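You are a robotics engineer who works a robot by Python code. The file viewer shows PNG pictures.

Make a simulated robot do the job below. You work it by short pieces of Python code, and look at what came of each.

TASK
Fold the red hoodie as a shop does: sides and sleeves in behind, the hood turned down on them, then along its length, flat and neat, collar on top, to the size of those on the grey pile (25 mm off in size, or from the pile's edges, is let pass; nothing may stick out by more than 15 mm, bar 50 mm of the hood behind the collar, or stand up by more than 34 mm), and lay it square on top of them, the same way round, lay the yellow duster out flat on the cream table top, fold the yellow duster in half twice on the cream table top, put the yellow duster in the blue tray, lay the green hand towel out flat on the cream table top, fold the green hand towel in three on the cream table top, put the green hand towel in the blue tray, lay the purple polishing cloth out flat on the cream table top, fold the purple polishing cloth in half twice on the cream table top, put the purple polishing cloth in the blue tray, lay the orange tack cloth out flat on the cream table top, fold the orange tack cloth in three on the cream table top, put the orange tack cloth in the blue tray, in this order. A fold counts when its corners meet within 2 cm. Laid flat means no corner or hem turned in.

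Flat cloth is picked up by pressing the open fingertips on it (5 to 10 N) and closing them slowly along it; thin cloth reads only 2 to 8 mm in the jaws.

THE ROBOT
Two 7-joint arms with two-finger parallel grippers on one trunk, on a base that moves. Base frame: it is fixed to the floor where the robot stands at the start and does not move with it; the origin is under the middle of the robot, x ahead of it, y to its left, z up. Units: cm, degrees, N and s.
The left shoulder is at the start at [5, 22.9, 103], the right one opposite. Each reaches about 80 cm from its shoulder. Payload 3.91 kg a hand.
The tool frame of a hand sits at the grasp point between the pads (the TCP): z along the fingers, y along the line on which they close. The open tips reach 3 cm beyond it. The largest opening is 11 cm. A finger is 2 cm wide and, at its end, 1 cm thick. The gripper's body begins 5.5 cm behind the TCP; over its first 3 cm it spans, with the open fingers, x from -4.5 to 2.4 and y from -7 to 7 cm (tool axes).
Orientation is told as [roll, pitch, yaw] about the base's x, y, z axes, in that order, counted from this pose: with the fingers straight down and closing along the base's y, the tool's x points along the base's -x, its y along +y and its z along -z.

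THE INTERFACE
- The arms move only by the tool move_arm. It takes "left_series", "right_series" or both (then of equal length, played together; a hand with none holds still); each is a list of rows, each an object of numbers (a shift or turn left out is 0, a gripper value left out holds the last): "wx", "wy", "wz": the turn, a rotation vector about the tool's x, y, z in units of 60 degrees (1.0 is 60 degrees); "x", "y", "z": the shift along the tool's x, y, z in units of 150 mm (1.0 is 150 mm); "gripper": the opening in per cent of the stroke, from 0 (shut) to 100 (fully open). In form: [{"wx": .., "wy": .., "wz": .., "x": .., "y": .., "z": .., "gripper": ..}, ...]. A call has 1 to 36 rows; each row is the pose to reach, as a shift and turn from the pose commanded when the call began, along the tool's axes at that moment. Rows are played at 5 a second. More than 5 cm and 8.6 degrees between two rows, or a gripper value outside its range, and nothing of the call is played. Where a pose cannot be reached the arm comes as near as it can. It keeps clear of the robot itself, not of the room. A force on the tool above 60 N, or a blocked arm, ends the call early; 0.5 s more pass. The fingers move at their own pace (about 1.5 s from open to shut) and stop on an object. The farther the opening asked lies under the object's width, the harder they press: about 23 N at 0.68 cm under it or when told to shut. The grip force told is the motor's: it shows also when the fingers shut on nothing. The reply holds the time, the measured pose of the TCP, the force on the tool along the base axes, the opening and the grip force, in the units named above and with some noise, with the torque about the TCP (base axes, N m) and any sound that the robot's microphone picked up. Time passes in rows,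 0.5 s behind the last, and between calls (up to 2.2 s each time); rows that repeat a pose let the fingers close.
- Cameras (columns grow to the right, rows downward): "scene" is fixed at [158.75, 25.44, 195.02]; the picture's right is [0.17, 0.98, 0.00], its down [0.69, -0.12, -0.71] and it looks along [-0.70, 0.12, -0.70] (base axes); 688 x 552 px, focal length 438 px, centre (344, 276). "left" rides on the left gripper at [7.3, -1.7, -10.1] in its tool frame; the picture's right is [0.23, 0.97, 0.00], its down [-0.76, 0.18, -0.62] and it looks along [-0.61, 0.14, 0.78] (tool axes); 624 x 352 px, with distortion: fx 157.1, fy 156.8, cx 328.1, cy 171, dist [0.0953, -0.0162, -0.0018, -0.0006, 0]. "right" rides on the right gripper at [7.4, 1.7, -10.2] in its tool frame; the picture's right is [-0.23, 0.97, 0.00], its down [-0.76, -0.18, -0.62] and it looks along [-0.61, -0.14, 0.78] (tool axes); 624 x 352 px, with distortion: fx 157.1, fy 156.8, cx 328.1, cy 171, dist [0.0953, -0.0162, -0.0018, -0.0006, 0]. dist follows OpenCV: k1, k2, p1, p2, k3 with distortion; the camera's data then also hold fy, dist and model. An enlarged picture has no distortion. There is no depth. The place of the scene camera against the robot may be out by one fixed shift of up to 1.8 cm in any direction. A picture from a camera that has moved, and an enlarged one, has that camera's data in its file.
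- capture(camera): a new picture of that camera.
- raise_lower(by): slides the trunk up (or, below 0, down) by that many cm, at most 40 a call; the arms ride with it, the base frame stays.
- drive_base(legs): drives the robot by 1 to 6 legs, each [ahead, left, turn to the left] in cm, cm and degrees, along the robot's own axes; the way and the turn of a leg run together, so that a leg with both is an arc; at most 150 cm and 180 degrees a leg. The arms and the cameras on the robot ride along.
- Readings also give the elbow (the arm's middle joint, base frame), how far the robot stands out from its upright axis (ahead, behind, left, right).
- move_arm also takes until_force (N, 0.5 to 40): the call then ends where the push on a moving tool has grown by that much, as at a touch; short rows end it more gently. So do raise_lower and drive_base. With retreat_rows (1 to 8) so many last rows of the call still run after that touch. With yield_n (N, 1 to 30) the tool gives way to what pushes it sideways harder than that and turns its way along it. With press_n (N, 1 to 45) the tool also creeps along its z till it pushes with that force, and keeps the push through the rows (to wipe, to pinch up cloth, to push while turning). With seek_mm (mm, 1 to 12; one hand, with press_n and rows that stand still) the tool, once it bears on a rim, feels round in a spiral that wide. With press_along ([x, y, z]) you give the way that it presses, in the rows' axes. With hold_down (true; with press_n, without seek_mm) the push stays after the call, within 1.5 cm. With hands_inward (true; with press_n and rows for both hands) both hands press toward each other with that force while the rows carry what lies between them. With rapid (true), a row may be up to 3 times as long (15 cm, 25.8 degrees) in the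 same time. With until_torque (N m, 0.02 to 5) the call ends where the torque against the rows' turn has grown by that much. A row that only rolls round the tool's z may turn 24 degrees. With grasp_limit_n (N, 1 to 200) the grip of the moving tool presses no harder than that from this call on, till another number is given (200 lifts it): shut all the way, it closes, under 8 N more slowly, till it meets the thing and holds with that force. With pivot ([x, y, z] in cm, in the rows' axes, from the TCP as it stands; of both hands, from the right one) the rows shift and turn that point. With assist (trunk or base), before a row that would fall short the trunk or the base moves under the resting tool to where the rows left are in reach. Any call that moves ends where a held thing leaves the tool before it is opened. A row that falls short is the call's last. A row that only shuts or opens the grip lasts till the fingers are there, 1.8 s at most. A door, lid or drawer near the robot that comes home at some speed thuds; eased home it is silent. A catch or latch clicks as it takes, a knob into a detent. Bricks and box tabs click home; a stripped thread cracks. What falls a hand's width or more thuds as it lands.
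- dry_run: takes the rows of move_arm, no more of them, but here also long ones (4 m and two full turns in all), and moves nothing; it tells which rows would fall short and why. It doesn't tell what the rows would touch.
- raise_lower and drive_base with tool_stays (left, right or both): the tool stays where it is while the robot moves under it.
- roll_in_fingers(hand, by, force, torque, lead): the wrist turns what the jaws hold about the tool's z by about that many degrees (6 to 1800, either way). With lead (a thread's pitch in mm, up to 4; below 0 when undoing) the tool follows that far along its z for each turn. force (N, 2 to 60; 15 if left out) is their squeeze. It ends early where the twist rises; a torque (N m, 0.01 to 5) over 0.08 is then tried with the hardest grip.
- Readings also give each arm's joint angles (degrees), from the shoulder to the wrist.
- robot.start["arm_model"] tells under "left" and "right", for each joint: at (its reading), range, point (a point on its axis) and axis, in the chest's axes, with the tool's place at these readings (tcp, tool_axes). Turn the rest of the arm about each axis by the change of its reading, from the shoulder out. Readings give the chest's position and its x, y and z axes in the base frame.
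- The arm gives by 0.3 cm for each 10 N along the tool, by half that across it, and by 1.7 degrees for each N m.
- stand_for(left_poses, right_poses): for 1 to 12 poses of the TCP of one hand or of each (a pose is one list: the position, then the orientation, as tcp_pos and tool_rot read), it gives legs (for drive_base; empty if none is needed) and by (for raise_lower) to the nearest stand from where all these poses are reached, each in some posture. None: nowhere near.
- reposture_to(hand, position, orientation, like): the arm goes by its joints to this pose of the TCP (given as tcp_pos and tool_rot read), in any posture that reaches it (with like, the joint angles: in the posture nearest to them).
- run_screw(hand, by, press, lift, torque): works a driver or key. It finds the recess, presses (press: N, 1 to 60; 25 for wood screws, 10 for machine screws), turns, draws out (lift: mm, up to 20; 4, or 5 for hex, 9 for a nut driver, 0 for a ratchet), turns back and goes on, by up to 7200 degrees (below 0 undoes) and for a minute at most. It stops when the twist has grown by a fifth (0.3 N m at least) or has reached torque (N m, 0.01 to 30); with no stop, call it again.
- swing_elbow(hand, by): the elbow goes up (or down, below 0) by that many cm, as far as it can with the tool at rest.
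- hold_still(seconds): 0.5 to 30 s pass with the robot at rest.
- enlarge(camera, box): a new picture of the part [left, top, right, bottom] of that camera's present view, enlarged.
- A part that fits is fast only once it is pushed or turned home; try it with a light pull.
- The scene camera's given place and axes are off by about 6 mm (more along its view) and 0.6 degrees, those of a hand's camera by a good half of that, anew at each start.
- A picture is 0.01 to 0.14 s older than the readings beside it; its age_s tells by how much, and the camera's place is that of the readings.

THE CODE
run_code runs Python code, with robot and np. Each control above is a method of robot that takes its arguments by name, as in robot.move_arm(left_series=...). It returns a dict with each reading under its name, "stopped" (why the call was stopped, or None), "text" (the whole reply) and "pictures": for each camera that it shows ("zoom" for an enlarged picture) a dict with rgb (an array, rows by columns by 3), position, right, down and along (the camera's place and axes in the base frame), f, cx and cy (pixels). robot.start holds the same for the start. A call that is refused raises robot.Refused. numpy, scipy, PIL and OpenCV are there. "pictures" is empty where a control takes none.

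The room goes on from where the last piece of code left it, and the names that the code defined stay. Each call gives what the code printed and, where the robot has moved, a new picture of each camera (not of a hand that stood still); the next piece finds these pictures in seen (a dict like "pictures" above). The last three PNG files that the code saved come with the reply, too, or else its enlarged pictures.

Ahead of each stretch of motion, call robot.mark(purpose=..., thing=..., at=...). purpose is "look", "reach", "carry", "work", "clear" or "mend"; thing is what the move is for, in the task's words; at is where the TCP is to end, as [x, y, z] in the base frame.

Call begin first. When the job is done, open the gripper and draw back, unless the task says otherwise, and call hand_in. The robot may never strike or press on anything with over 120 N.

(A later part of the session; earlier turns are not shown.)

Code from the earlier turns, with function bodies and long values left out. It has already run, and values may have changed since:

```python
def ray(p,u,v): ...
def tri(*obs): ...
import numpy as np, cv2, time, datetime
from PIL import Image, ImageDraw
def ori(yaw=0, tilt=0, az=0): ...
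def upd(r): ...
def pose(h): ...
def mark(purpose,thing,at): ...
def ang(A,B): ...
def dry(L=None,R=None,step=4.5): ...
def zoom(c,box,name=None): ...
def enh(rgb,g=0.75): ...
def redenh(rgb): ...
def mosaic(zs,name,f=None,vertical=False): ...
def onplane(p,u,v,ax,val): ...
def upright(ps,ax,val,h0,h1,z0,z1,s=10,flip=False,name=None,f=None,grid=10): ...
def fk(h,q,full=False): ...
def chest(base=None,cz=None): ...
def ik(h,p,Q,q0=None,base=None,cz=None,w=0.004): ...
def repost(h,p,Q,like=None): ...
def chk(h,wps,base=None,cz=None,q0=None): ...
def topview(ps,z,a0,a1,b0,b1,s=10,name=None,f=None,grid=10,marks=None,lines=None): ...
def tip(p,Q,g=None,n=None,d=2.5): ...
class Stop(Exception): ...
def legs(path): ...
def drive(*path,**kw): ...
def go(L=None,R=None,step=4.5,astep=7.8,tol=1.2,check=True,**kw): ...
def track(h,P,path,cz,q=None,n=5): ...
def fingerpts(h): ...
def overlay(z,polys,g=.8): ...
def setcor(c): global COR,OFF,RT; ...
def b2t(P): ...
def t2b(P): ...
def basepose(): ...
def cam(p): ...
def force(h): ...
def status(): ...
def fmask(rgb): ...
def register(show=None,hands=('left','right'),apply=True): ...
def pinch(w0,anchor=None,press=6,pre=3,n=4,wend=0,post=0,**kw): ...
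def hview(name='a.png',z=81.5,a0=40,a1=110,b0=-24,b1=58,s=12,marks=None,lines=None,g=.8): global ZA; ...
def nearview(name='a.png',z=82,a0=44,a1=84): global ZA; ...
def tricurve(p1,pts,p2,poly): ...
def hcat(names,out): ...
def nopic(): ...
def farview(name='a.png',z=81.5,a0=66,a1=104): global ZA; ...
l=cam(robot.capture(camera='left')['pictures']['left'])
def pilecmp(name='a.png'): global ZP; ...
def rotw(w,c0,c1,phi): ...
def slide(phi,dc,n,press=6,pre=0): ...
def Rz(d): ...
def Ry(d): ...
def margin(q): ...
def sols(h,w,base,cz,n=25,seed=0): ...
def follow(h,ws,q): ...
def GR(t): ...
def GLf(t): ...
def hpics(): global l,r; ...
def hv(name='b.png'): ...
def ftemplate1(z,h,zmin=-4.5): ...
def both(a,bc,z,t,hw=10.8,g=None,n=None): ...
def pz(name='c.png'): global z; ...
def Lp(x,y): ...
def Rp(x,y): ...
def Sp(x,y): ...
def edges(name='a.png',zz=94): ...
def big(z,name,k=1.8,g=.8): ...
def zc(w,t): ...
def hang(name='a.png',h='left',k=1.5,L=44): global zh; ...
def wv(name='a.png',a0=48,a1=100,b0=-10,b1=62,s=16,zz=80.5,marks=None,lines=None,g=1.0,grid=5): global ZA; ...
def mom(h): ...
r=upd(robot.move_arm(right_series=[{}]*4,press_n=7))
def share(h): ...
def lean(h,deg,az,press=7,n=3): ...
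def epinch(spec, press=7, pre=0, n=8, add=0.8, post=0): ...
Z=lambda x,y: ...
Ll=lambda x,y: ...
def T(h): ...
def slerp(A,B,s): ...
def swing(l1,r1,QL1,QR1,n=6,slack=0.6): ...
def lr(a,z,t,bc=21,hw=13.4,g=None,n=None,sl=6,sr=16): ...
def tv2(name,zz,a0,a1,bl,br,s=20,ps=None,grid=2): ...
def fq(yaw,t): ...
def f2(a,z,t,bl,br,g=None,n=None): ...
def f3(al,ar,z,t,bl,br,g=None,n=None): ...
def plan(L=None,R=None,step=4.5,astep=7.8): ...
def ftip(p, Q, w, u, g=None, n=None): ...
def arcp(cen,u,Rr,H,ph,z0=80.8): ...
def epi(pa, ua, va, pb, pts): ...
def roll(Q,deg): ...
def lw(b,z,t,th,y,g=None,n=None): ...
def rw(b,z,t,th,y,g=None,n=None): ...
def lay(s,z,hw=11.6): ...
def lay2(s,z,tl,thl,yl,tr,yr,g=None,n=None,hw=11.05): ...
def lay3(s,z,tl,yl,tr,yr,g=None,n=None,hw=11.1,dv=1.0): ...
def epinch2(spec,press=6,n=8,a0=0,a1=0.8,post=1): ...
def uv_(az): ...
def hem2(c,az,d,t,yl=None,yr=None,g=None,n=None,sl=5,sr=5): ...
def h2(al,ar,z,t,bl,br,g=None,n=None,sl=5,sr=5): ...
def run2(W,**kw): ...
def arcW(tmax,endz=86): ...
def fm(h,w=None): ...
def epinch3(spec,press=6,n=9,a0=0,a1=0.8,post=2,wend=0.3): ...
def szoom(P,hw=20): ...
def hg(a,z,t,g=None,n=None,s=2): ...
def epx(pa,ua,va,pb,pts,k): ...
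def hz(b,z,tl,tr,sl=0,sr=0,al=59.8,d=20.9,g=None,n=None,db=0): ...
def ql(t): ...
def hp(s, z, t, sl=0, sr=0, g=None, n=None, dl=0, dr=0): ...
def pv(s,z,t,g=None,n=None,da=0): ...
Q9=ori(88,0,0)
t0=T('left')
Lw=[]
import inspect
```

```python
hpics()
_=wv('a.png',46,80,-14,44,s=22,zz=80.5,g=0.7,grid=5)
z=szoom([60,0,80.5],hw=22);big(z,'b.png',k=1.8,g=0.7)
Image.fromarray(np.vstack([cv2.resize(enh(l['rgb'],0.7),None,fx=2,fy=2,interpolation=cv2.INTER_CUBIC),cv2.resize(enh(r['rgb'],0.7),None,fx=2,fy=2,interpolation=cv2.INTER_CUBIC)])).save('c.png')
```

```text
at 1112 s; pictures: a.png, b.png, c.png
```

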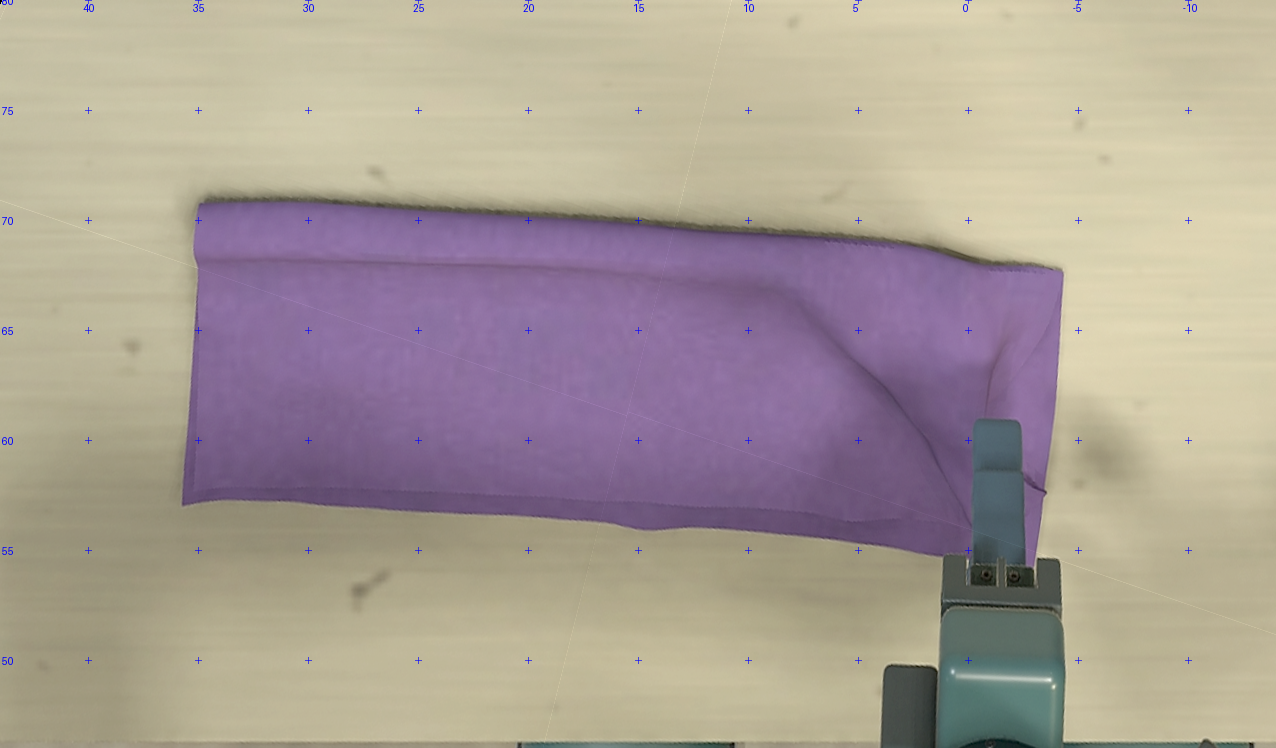

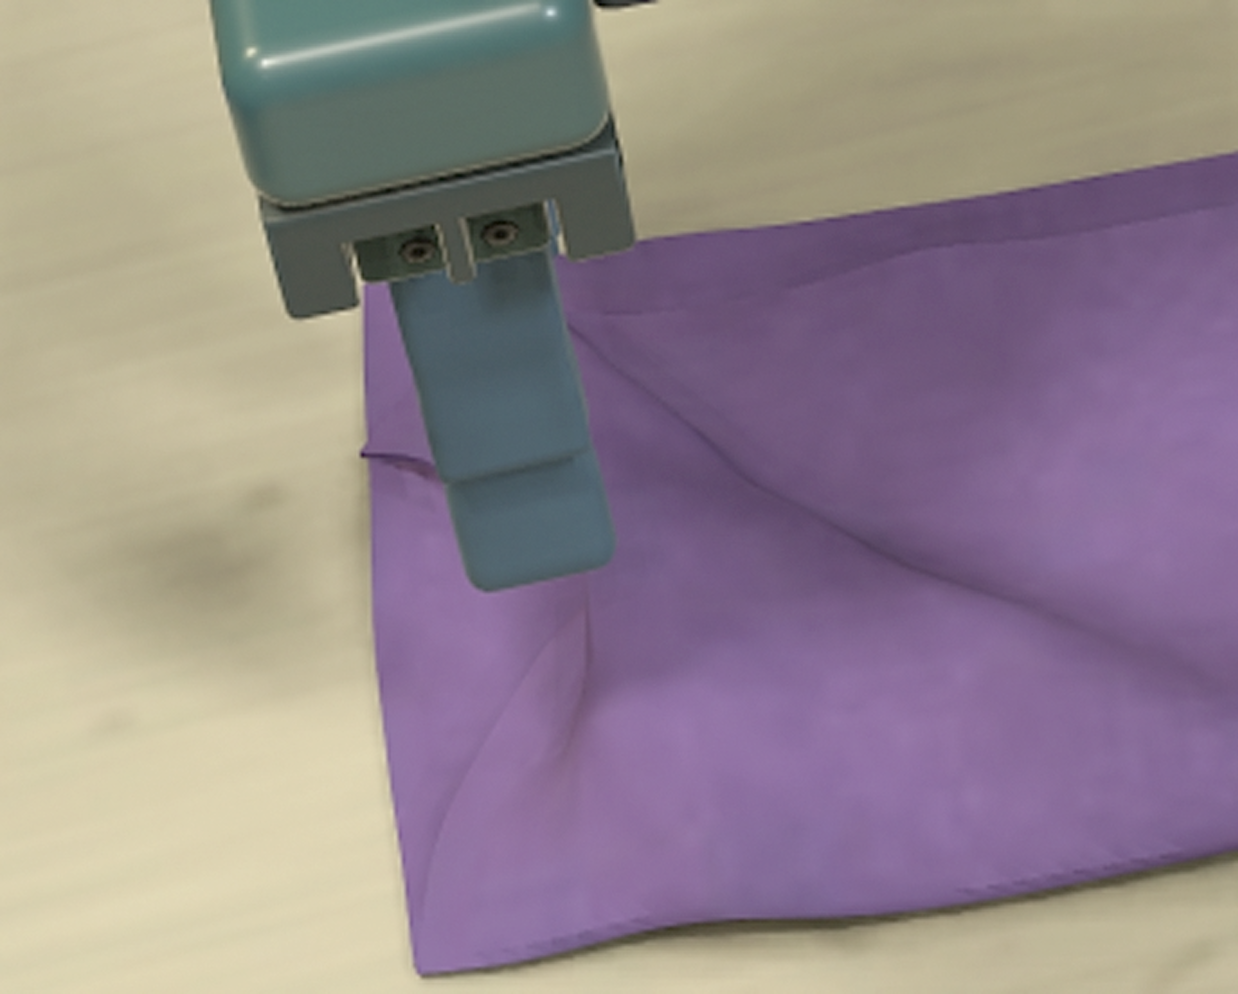

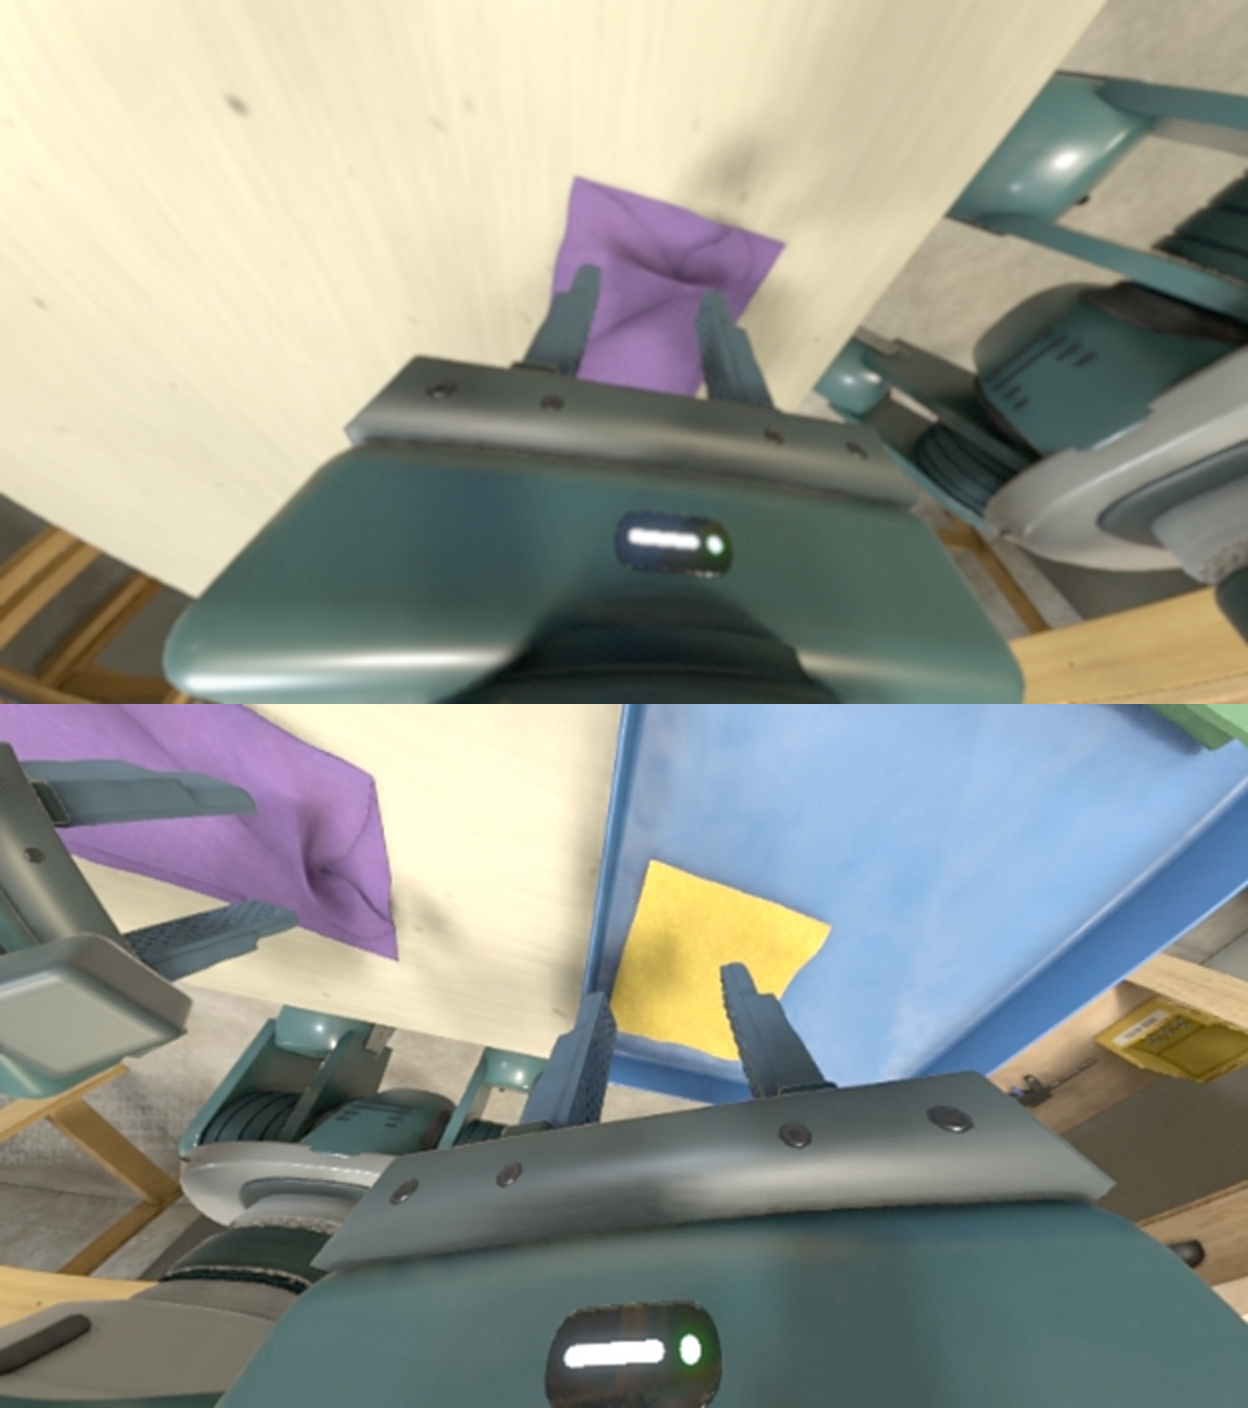

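```python
z1=zoom('left',[270,80,410,170]);big(z1,'a.png',k=2,g=0.8)
z2=zoom('right',[120,30,230,140]);big(z2,'b.png',k=2,g=0.8)
z3=zoom('left',[310,105,380,155]);big(z3,'c.png',k=2,g=0.8)
```

```text
at 1112 s; pictures: a.png, b.png, c.png
```

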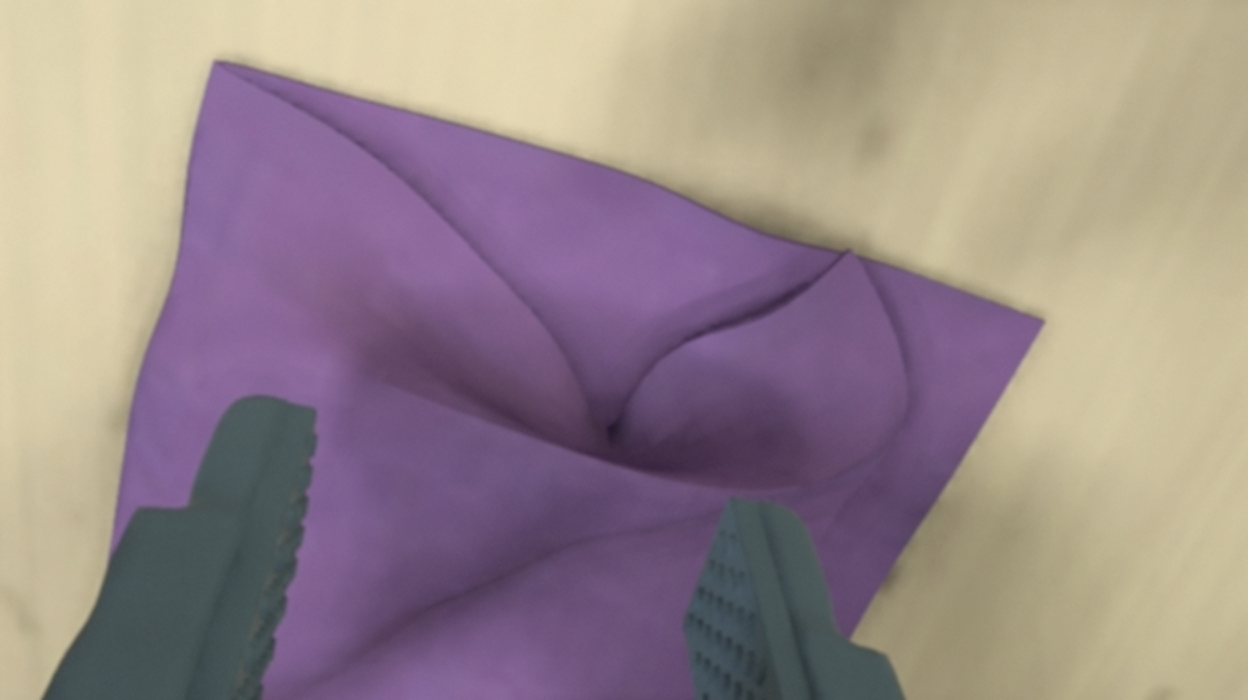

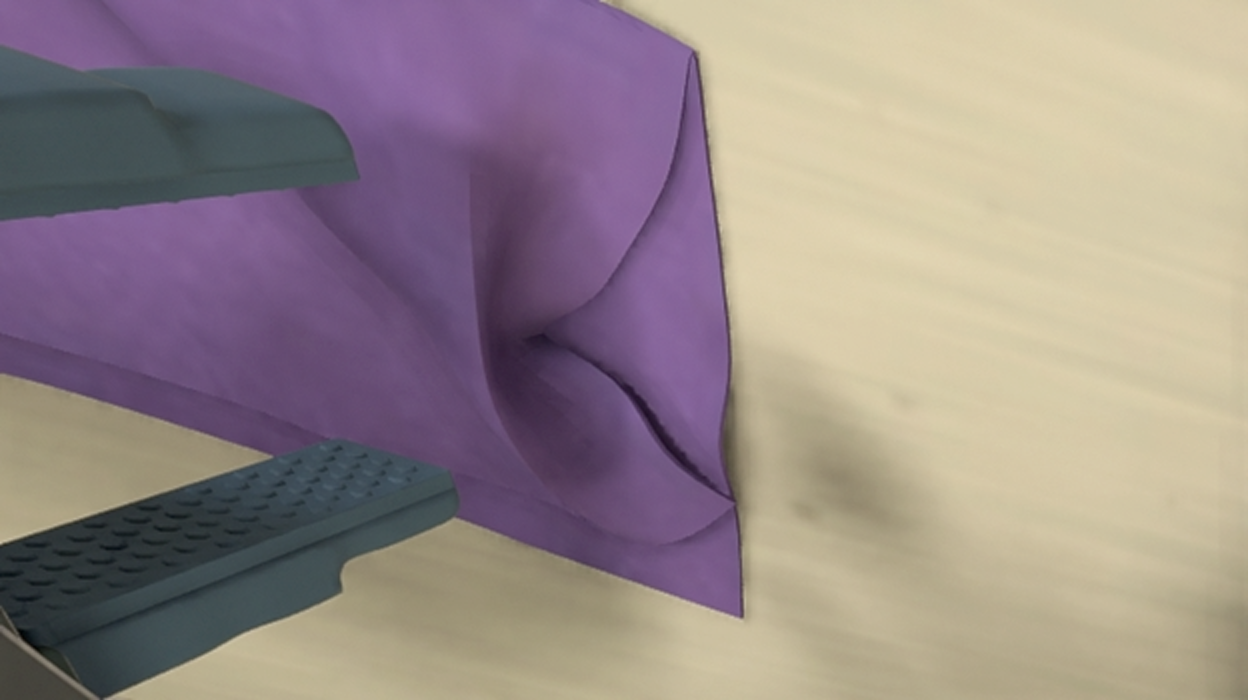

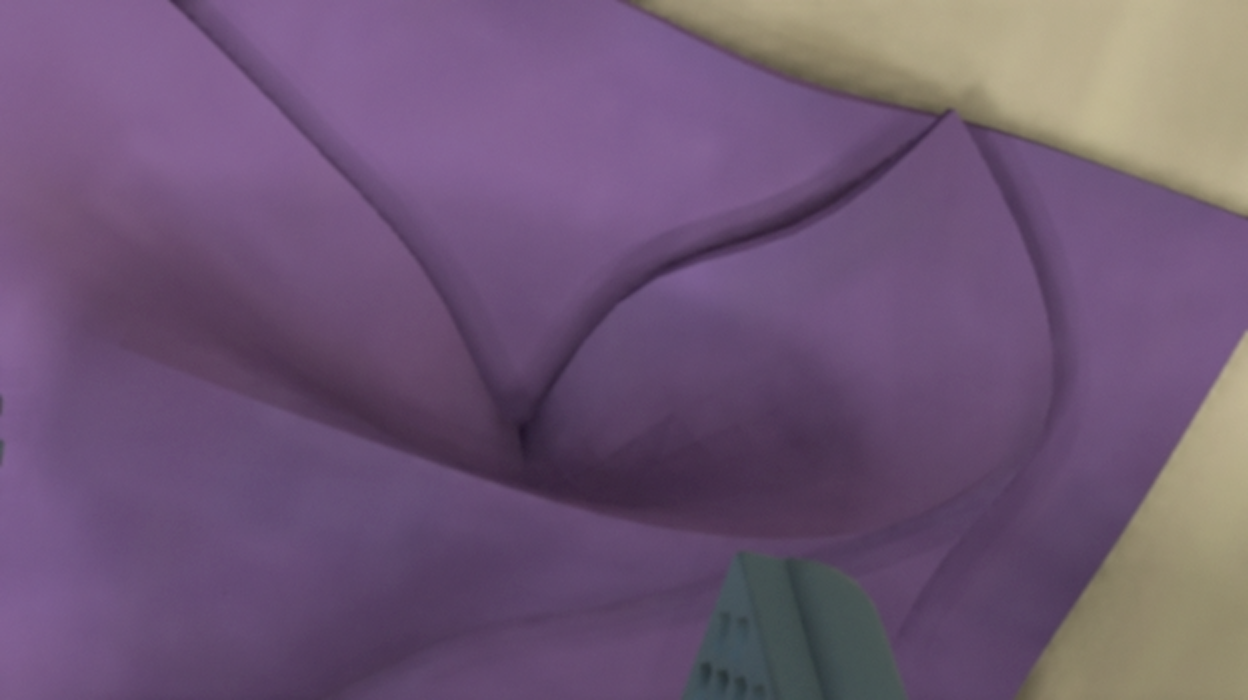

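```python
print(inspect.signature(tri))
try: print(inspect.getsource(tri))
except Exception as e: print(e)
pts={'fold':((217,62),(693,53)),'bot':((1043,322),(743,615)),'top':((850,250),(735,500)),'V':((612,432),(545,338))}
for k,(p1,p2) in pts.items():
    o1=z1['position'];d1=ray(z1,p1[0]/2,p1[1]/2);o2=z2['position'];d2=ray(z2,p2[0]/2,p2[1]/2)
    d1=np.asarray(d1,float);d2=np.asarray(d2,float)
    print(k,d1.shape)
    A=np.stack([d1,-d2],1);t=np.linalg.lstsq(A,np.array(o2)-np.array(o1),rcond=None)[0]
    P1=o1+t[0]*d1;P2=o2+t[1]*d2;print(k,((P1+P2)/2).round(2),np.linalg.norm(P1-P2).round(2))
tv2('a.png',80.6,52,72,(-8,10),(-8,10),s=34,ps=(z1,z2),grid=2)
```

```text
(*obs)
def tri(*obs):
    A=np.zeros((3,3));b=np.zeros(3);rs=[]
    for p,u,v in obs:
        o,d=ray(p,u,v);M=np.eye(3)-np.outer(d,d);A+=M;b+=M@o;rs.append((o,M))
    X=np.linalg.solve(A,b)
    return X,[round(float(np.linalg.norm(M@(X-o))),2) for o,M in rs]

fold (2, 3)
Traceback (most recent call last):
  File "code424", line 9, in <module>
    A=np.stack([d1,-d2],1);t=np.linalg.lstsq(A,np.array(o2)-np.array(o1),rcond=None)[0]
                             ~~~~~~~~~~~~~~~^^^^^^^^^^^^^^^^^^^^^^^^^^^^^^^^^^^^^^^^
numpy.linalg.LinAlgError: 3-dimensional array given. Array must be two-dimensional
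at 1112 s; pictures: none, as the robot has not moved
```

```python
for k,(p1,p2) in pts.items():
    X,e=tri((z1,p1[0]/2,p1[1]/2),(z2,p2[0]/2,p2[1]/2));print(k,X.round(2),e)
tv2('a.png',80.6,52,72,(-8,10),(-8,10),s=34,ps=(z1,z2),grid=2)
```

```text
fold [67.3  -3.9  79.97] [0.05, 0.05]
bot [54.29 -2.88 80.16] [0.4, 0.4]
top [57.86 -3.47 80.62] [0.3, 0.3]
V [60.8  -0.23 81.15] [0.17, 0.17]
at 1112 s; pictures: a.png
```

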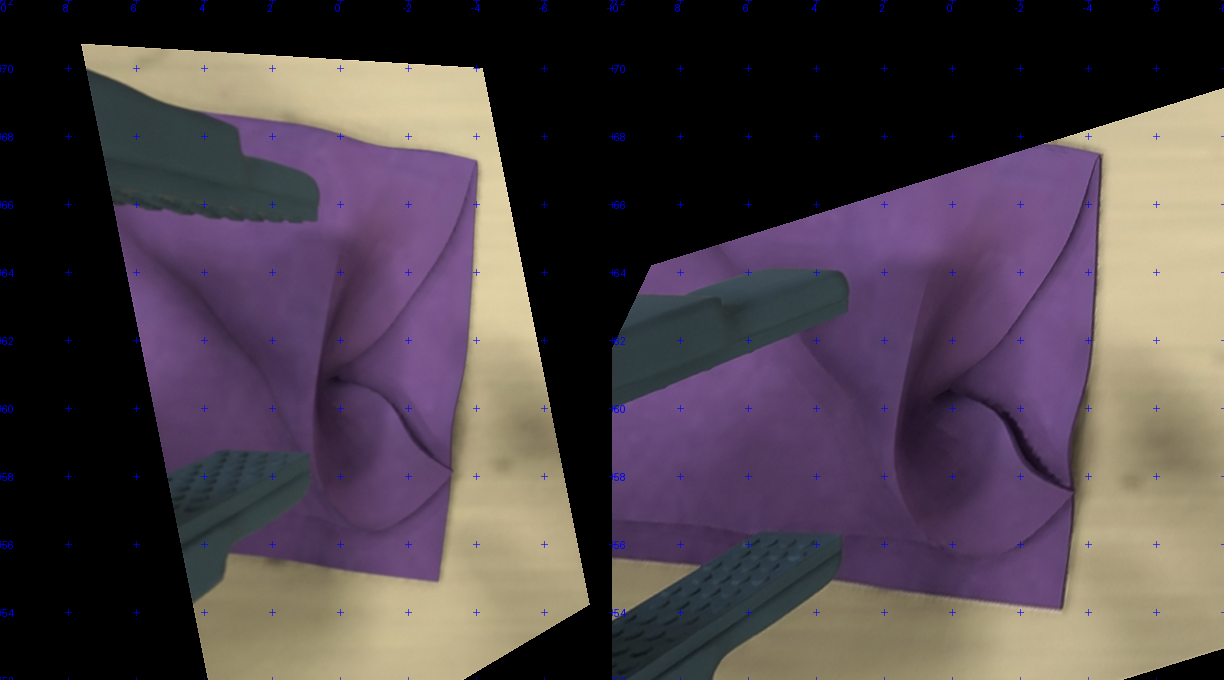

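```python
mark('mend','purple polishing cloth',[61,-1.4,83])
L=[tip((62.5,10,87),ori(88),5),tip((63,22,83.5),ori(88),5),tip((63,22,81.6),ori(88),5)]
R=[tip((63,-13,91),ori(-120),3),tip((61,-2.2,85.5),ori(-90),1.2),tip((61,-1.7,84),ori(-90),1.2)]
print(dry(L=L,R=R)['text'][:400])
go(L=L,R=R);status();hpics()
zr=zoom('right',[255,105,385,205]);big(zr,'a.png',k=2,g=0.8)
topview([zr],80.8,54,70,-8,6,s=45,name='b.png',grid=1,marks=[p[:2] for p in fm('right')],f=lambda x:enh(x,0.8))
print(fm('right'))
```

```text
dry 9 rows: every row is in reach
every row is in reach
L tip [62.9 21.9 81.4] z [ 0. -0. -1.] y [-1.    0.03 -0.  ] w 4.97 F [-0.1  0.2 -0.3] q [80, 49, -106, 122, -108, 73, -16]
R tip [61.3 -1.8 84. ] z [-0. -0. -1.] y [ 1. -0. -0.] w 1.17 F [ 0.4 -0.6 -0.2] q [70, 29, -91, 118, -110, 89, 1]
base [27.9  4.6  0.2] chest 116.28 t 1114.1 | 13:54
[array([60.69182169, -1.76694278, 83.53207857]), array([61.8618061 , -1.77139182, 83.52799454])]
at 1114 s; pictures: scene, right, left, a.png, b.png
```

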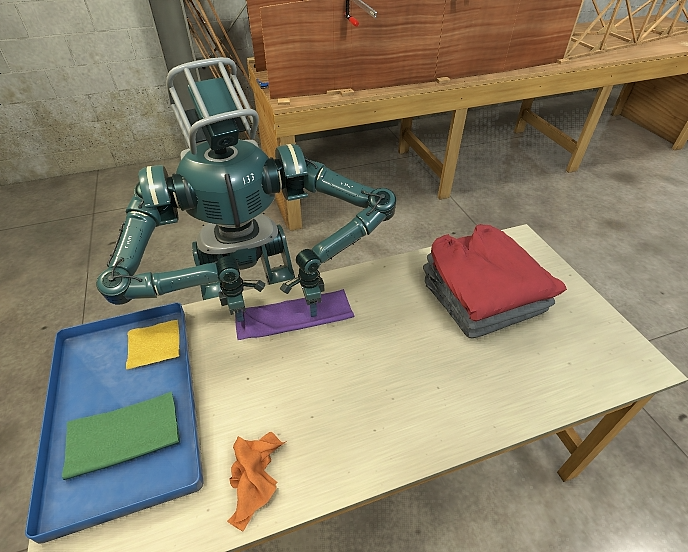

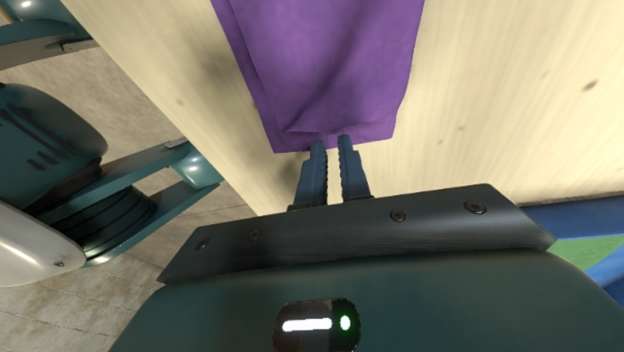

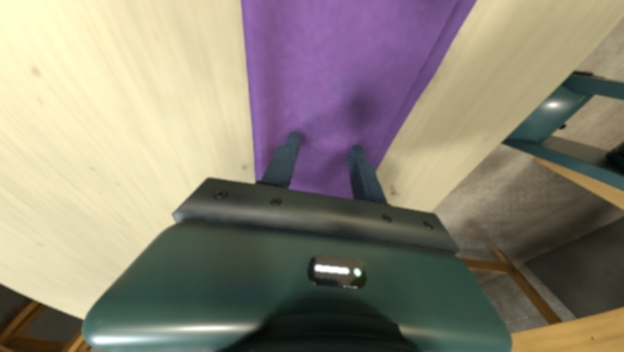

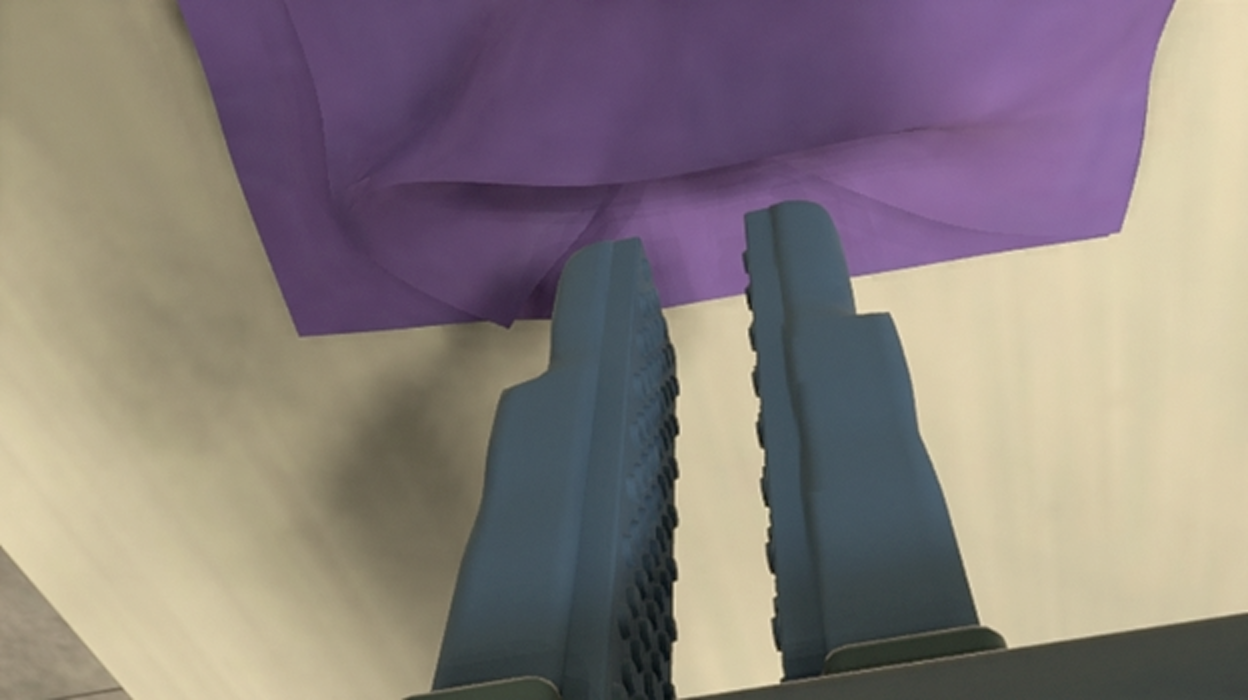

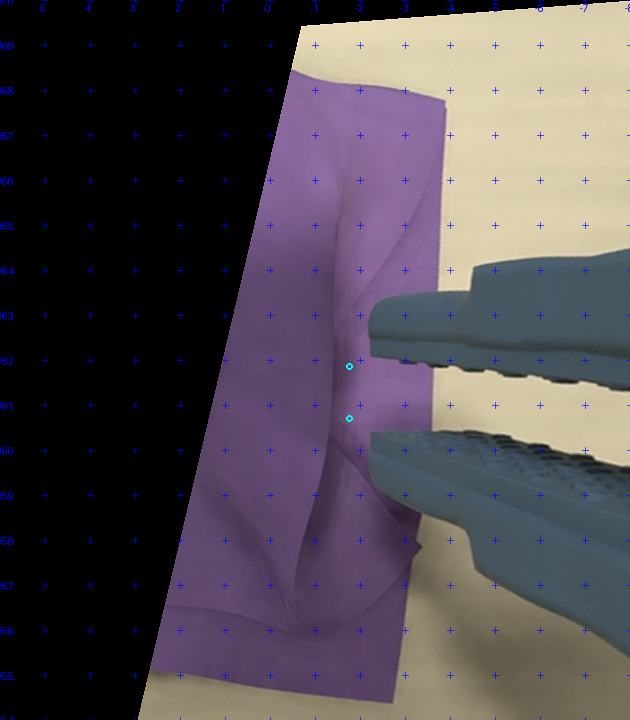

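```python
go(R=[tip((61.05,-1.8,82.3),ori(-90),2.3),tip((61.05,-1.25,81.4),ori(-90),2.3)],step=1.5)
r_=upd(robot.move_arm(left_series=[{}]*5,right_series=[{}]*5,press_n=10));status();print(share('left'),share('right'))
def slide_rows(h,d,n,g=None):
    p,Q=pose(h);v=Q.T@np.array(d,float)/15
    return [dict(x=float(v[0]*k/n),y=float(v[1]*k/n),z=float(v[2]*k/n),**({} if g is None else dict(gripper=float((g[0]+(g[1]-g[0])*k/n)/11*100)))) for k in range(1,n+1)]
hpics();zr=zoom('right',[255,105,385,205]);big(zr,'a.png',k=2,g=0.8)
topview([zr],80.8,54,70,-8,6,s=45,name='b.png',grid=1,marks=[p[:2] for p in fm('right')],f=lambda x:enh(x,0.8))
```

```text
L tip [63.  21.9 80.7] z [ 0.  0. -1.] y [-1.    0.03  0.  ] w 4.97 F [-0.1  0.9 10.6] q [80, 49, -107, 121, -109, 73, -16]
R tip [61.  -1.  80.8] z [ 0.  0. -1.] y [ 1.   -0.01  0.  ] w 2.25 F [ 0.3 -2.3 11.2] q [67, 27, -94, 116, -115, 86, 1]
base [27.9  4.6  0.2] chest 116.27 t 1116.5 | 13:55
(array([-1.69,  0.45,  0.  ]), 10.6) (array([-0.63, -0.05, -0.  ]), 11.2)
at 1117 s; pictures: scene, right, left, a.png, b.png
```

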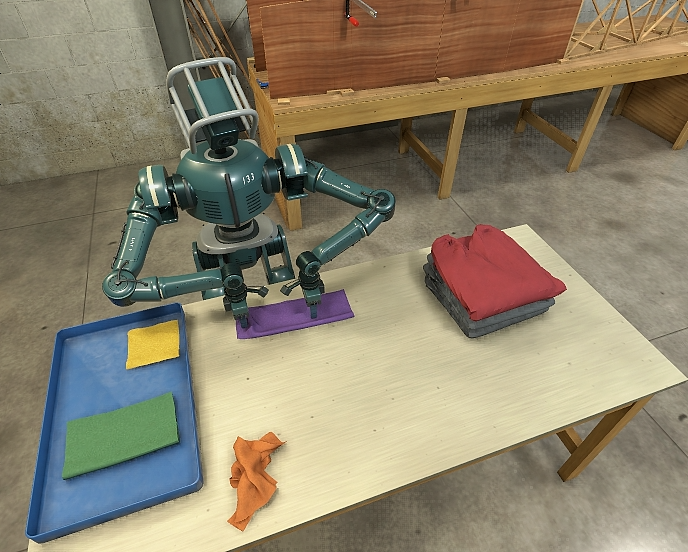

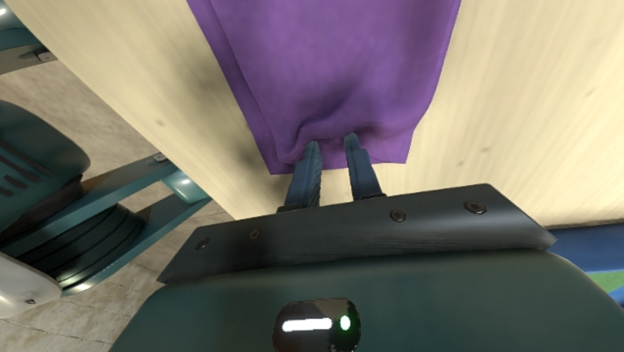

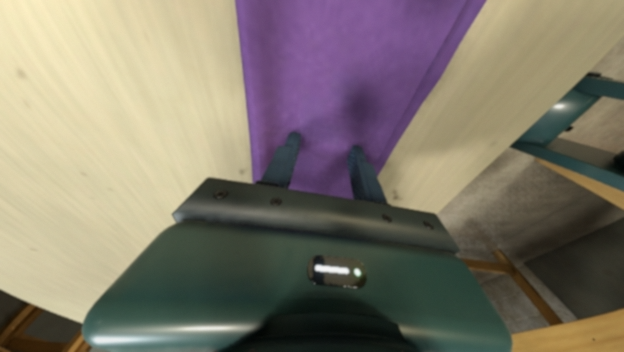

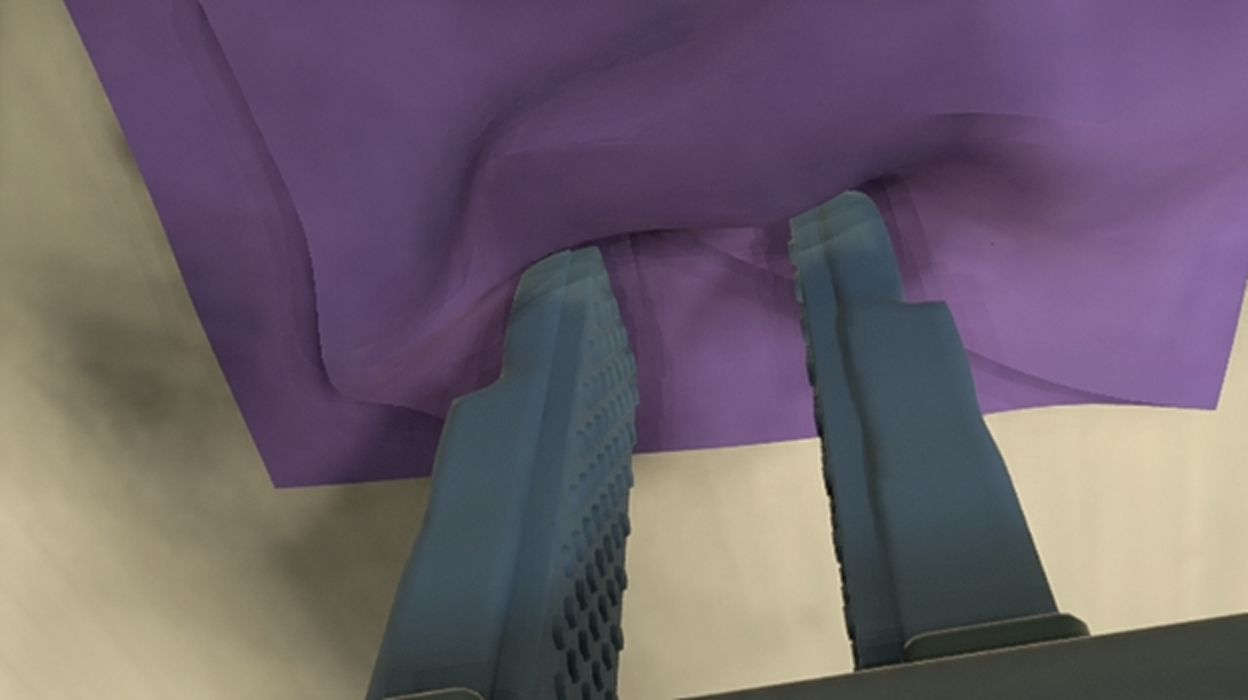

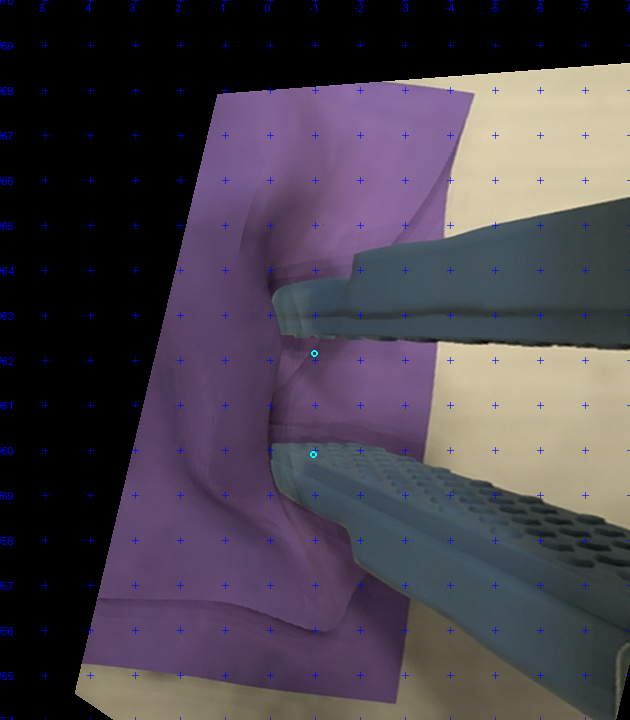

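```python
rows=slide_rows('right',[0,-2.6,0],9)
r_=upd(robot.move_arm(left_series=[{}]*9,right_series=rows,press_n=11));status();print(r_['stopped'],share('left'),share('right'))
hpics();zr=zoom('right',[255,90,385,190]);big(zr,'a.png',k=2,g=0.8)
z=szoom([61,1,80.5],hw=22);big(z,'b.png',k=1.6,g=0.7)
```

```text
L tip [63.  21.9 80.7] z [ 0.   -0.01 -1.  ] y [-1.    0.04 -0.  ] w 4.97 F [-1.1 -0.6 11. ] q [79, 48, -107, 121, -109, 73, -16]
R tip [61.  -3.3 80.8] z [ 0.    0.01 -1.  ] y [1. 0. 0.] w 2.25 F [ 0.4  5.  11.9] q [67, 32, -94, 118, -115, 85, -2]
base [27.9  4.6  0.2] chest 116.26 t 1118.8 | 13:55
None (array([-1.3 , -0.07, -0.  ]), 11.0) (array([-0.51,  0.11, -0.  ]), 11.8)
at 1119 s; pictures: scene, right, a.png, b.png
```

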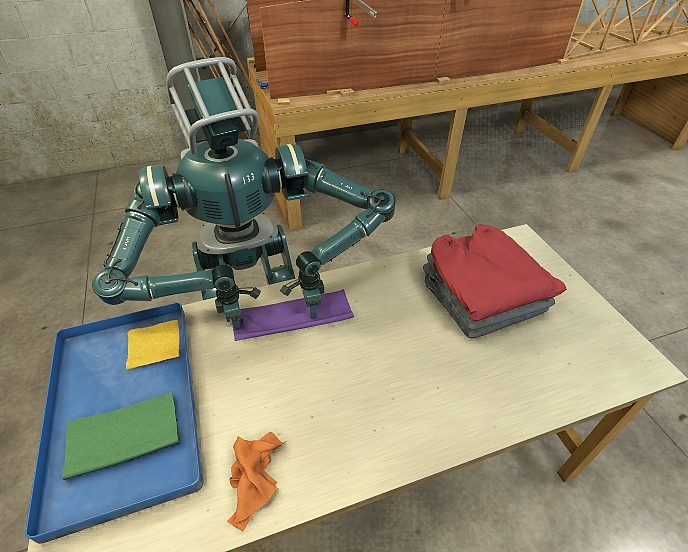

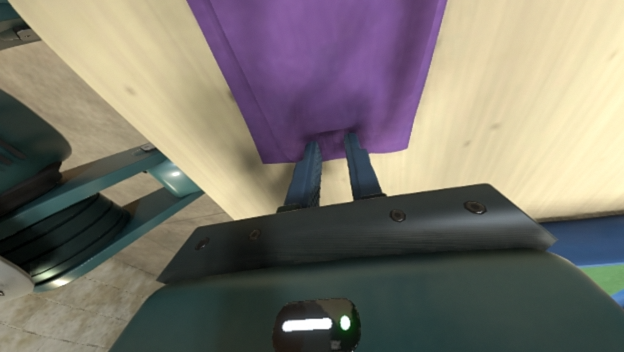

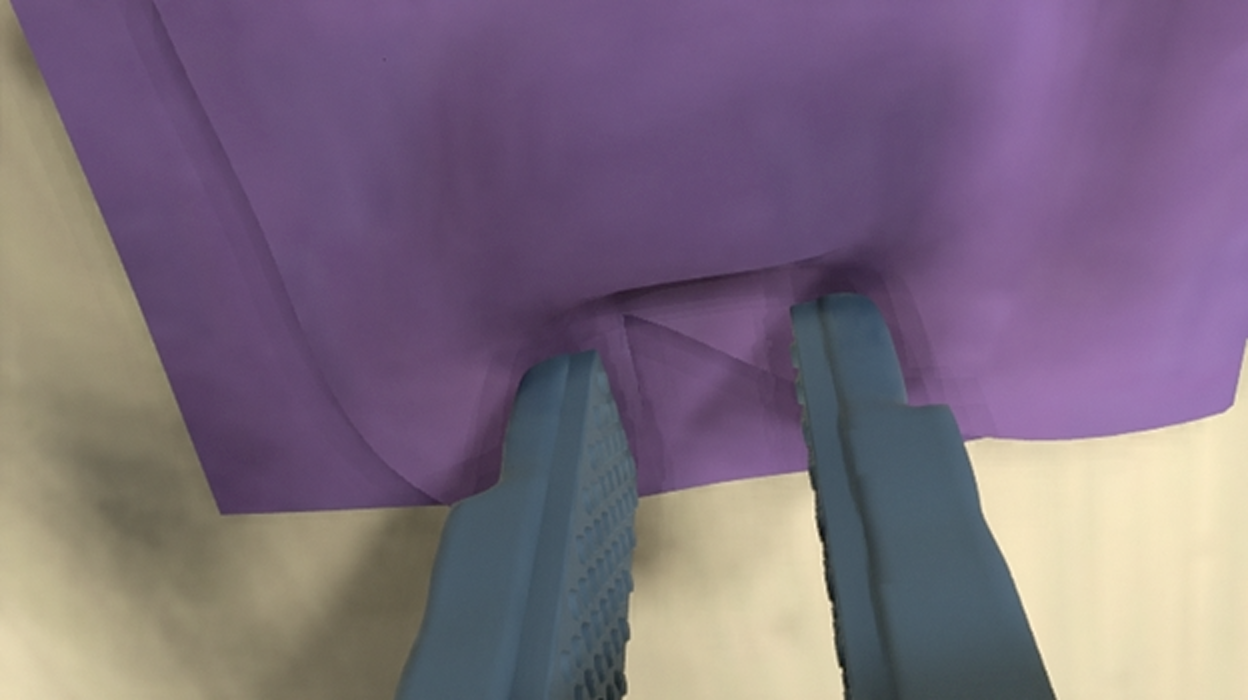

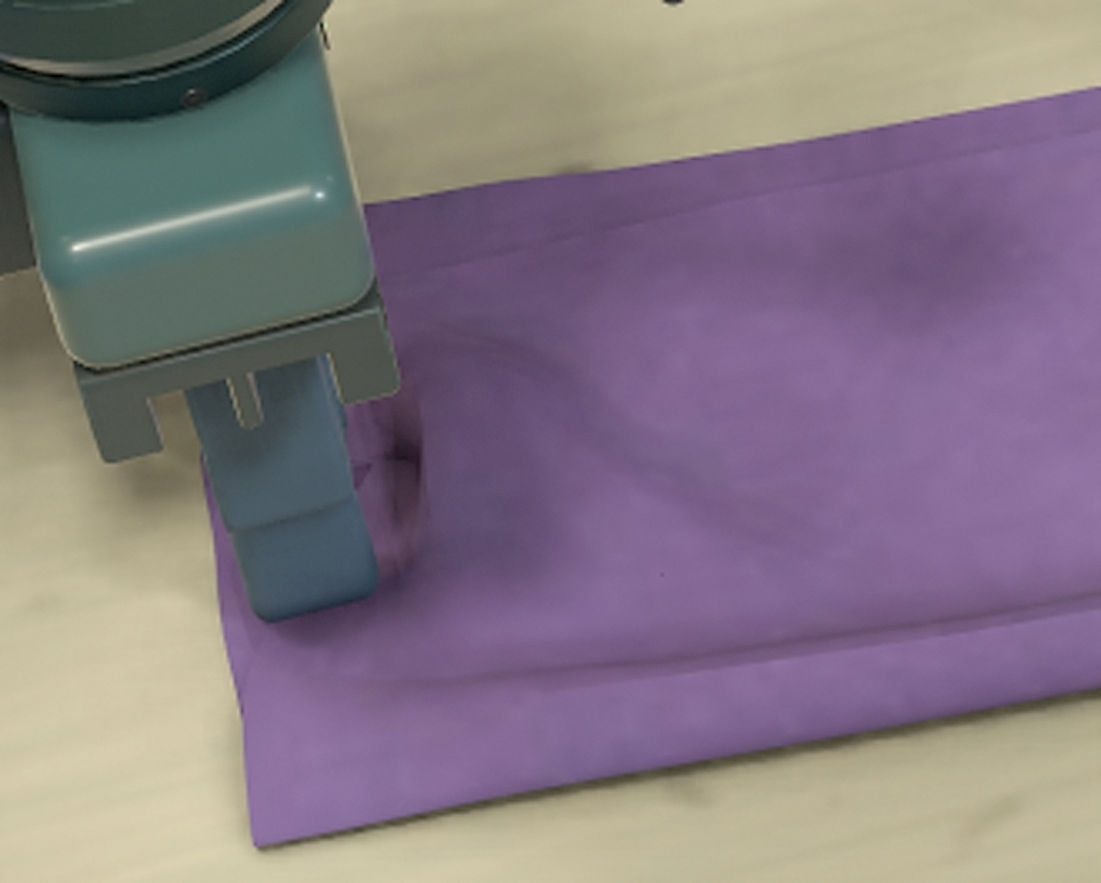

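```python
zr=zoom('right',[300,108,355,150]);big(zr,'a.png',k=2,g=0.7)
z=szoom([61,-1.5,80.5],hw=8);big(z,'b.png',k=1.5,g=0.7)
zl=zoom('left',[280,165,360,200]);big(zl,'c.png',k=1.5,g=0.7)
```

```text
at 1119 s; pictures: a.png, b.png, c.png
```

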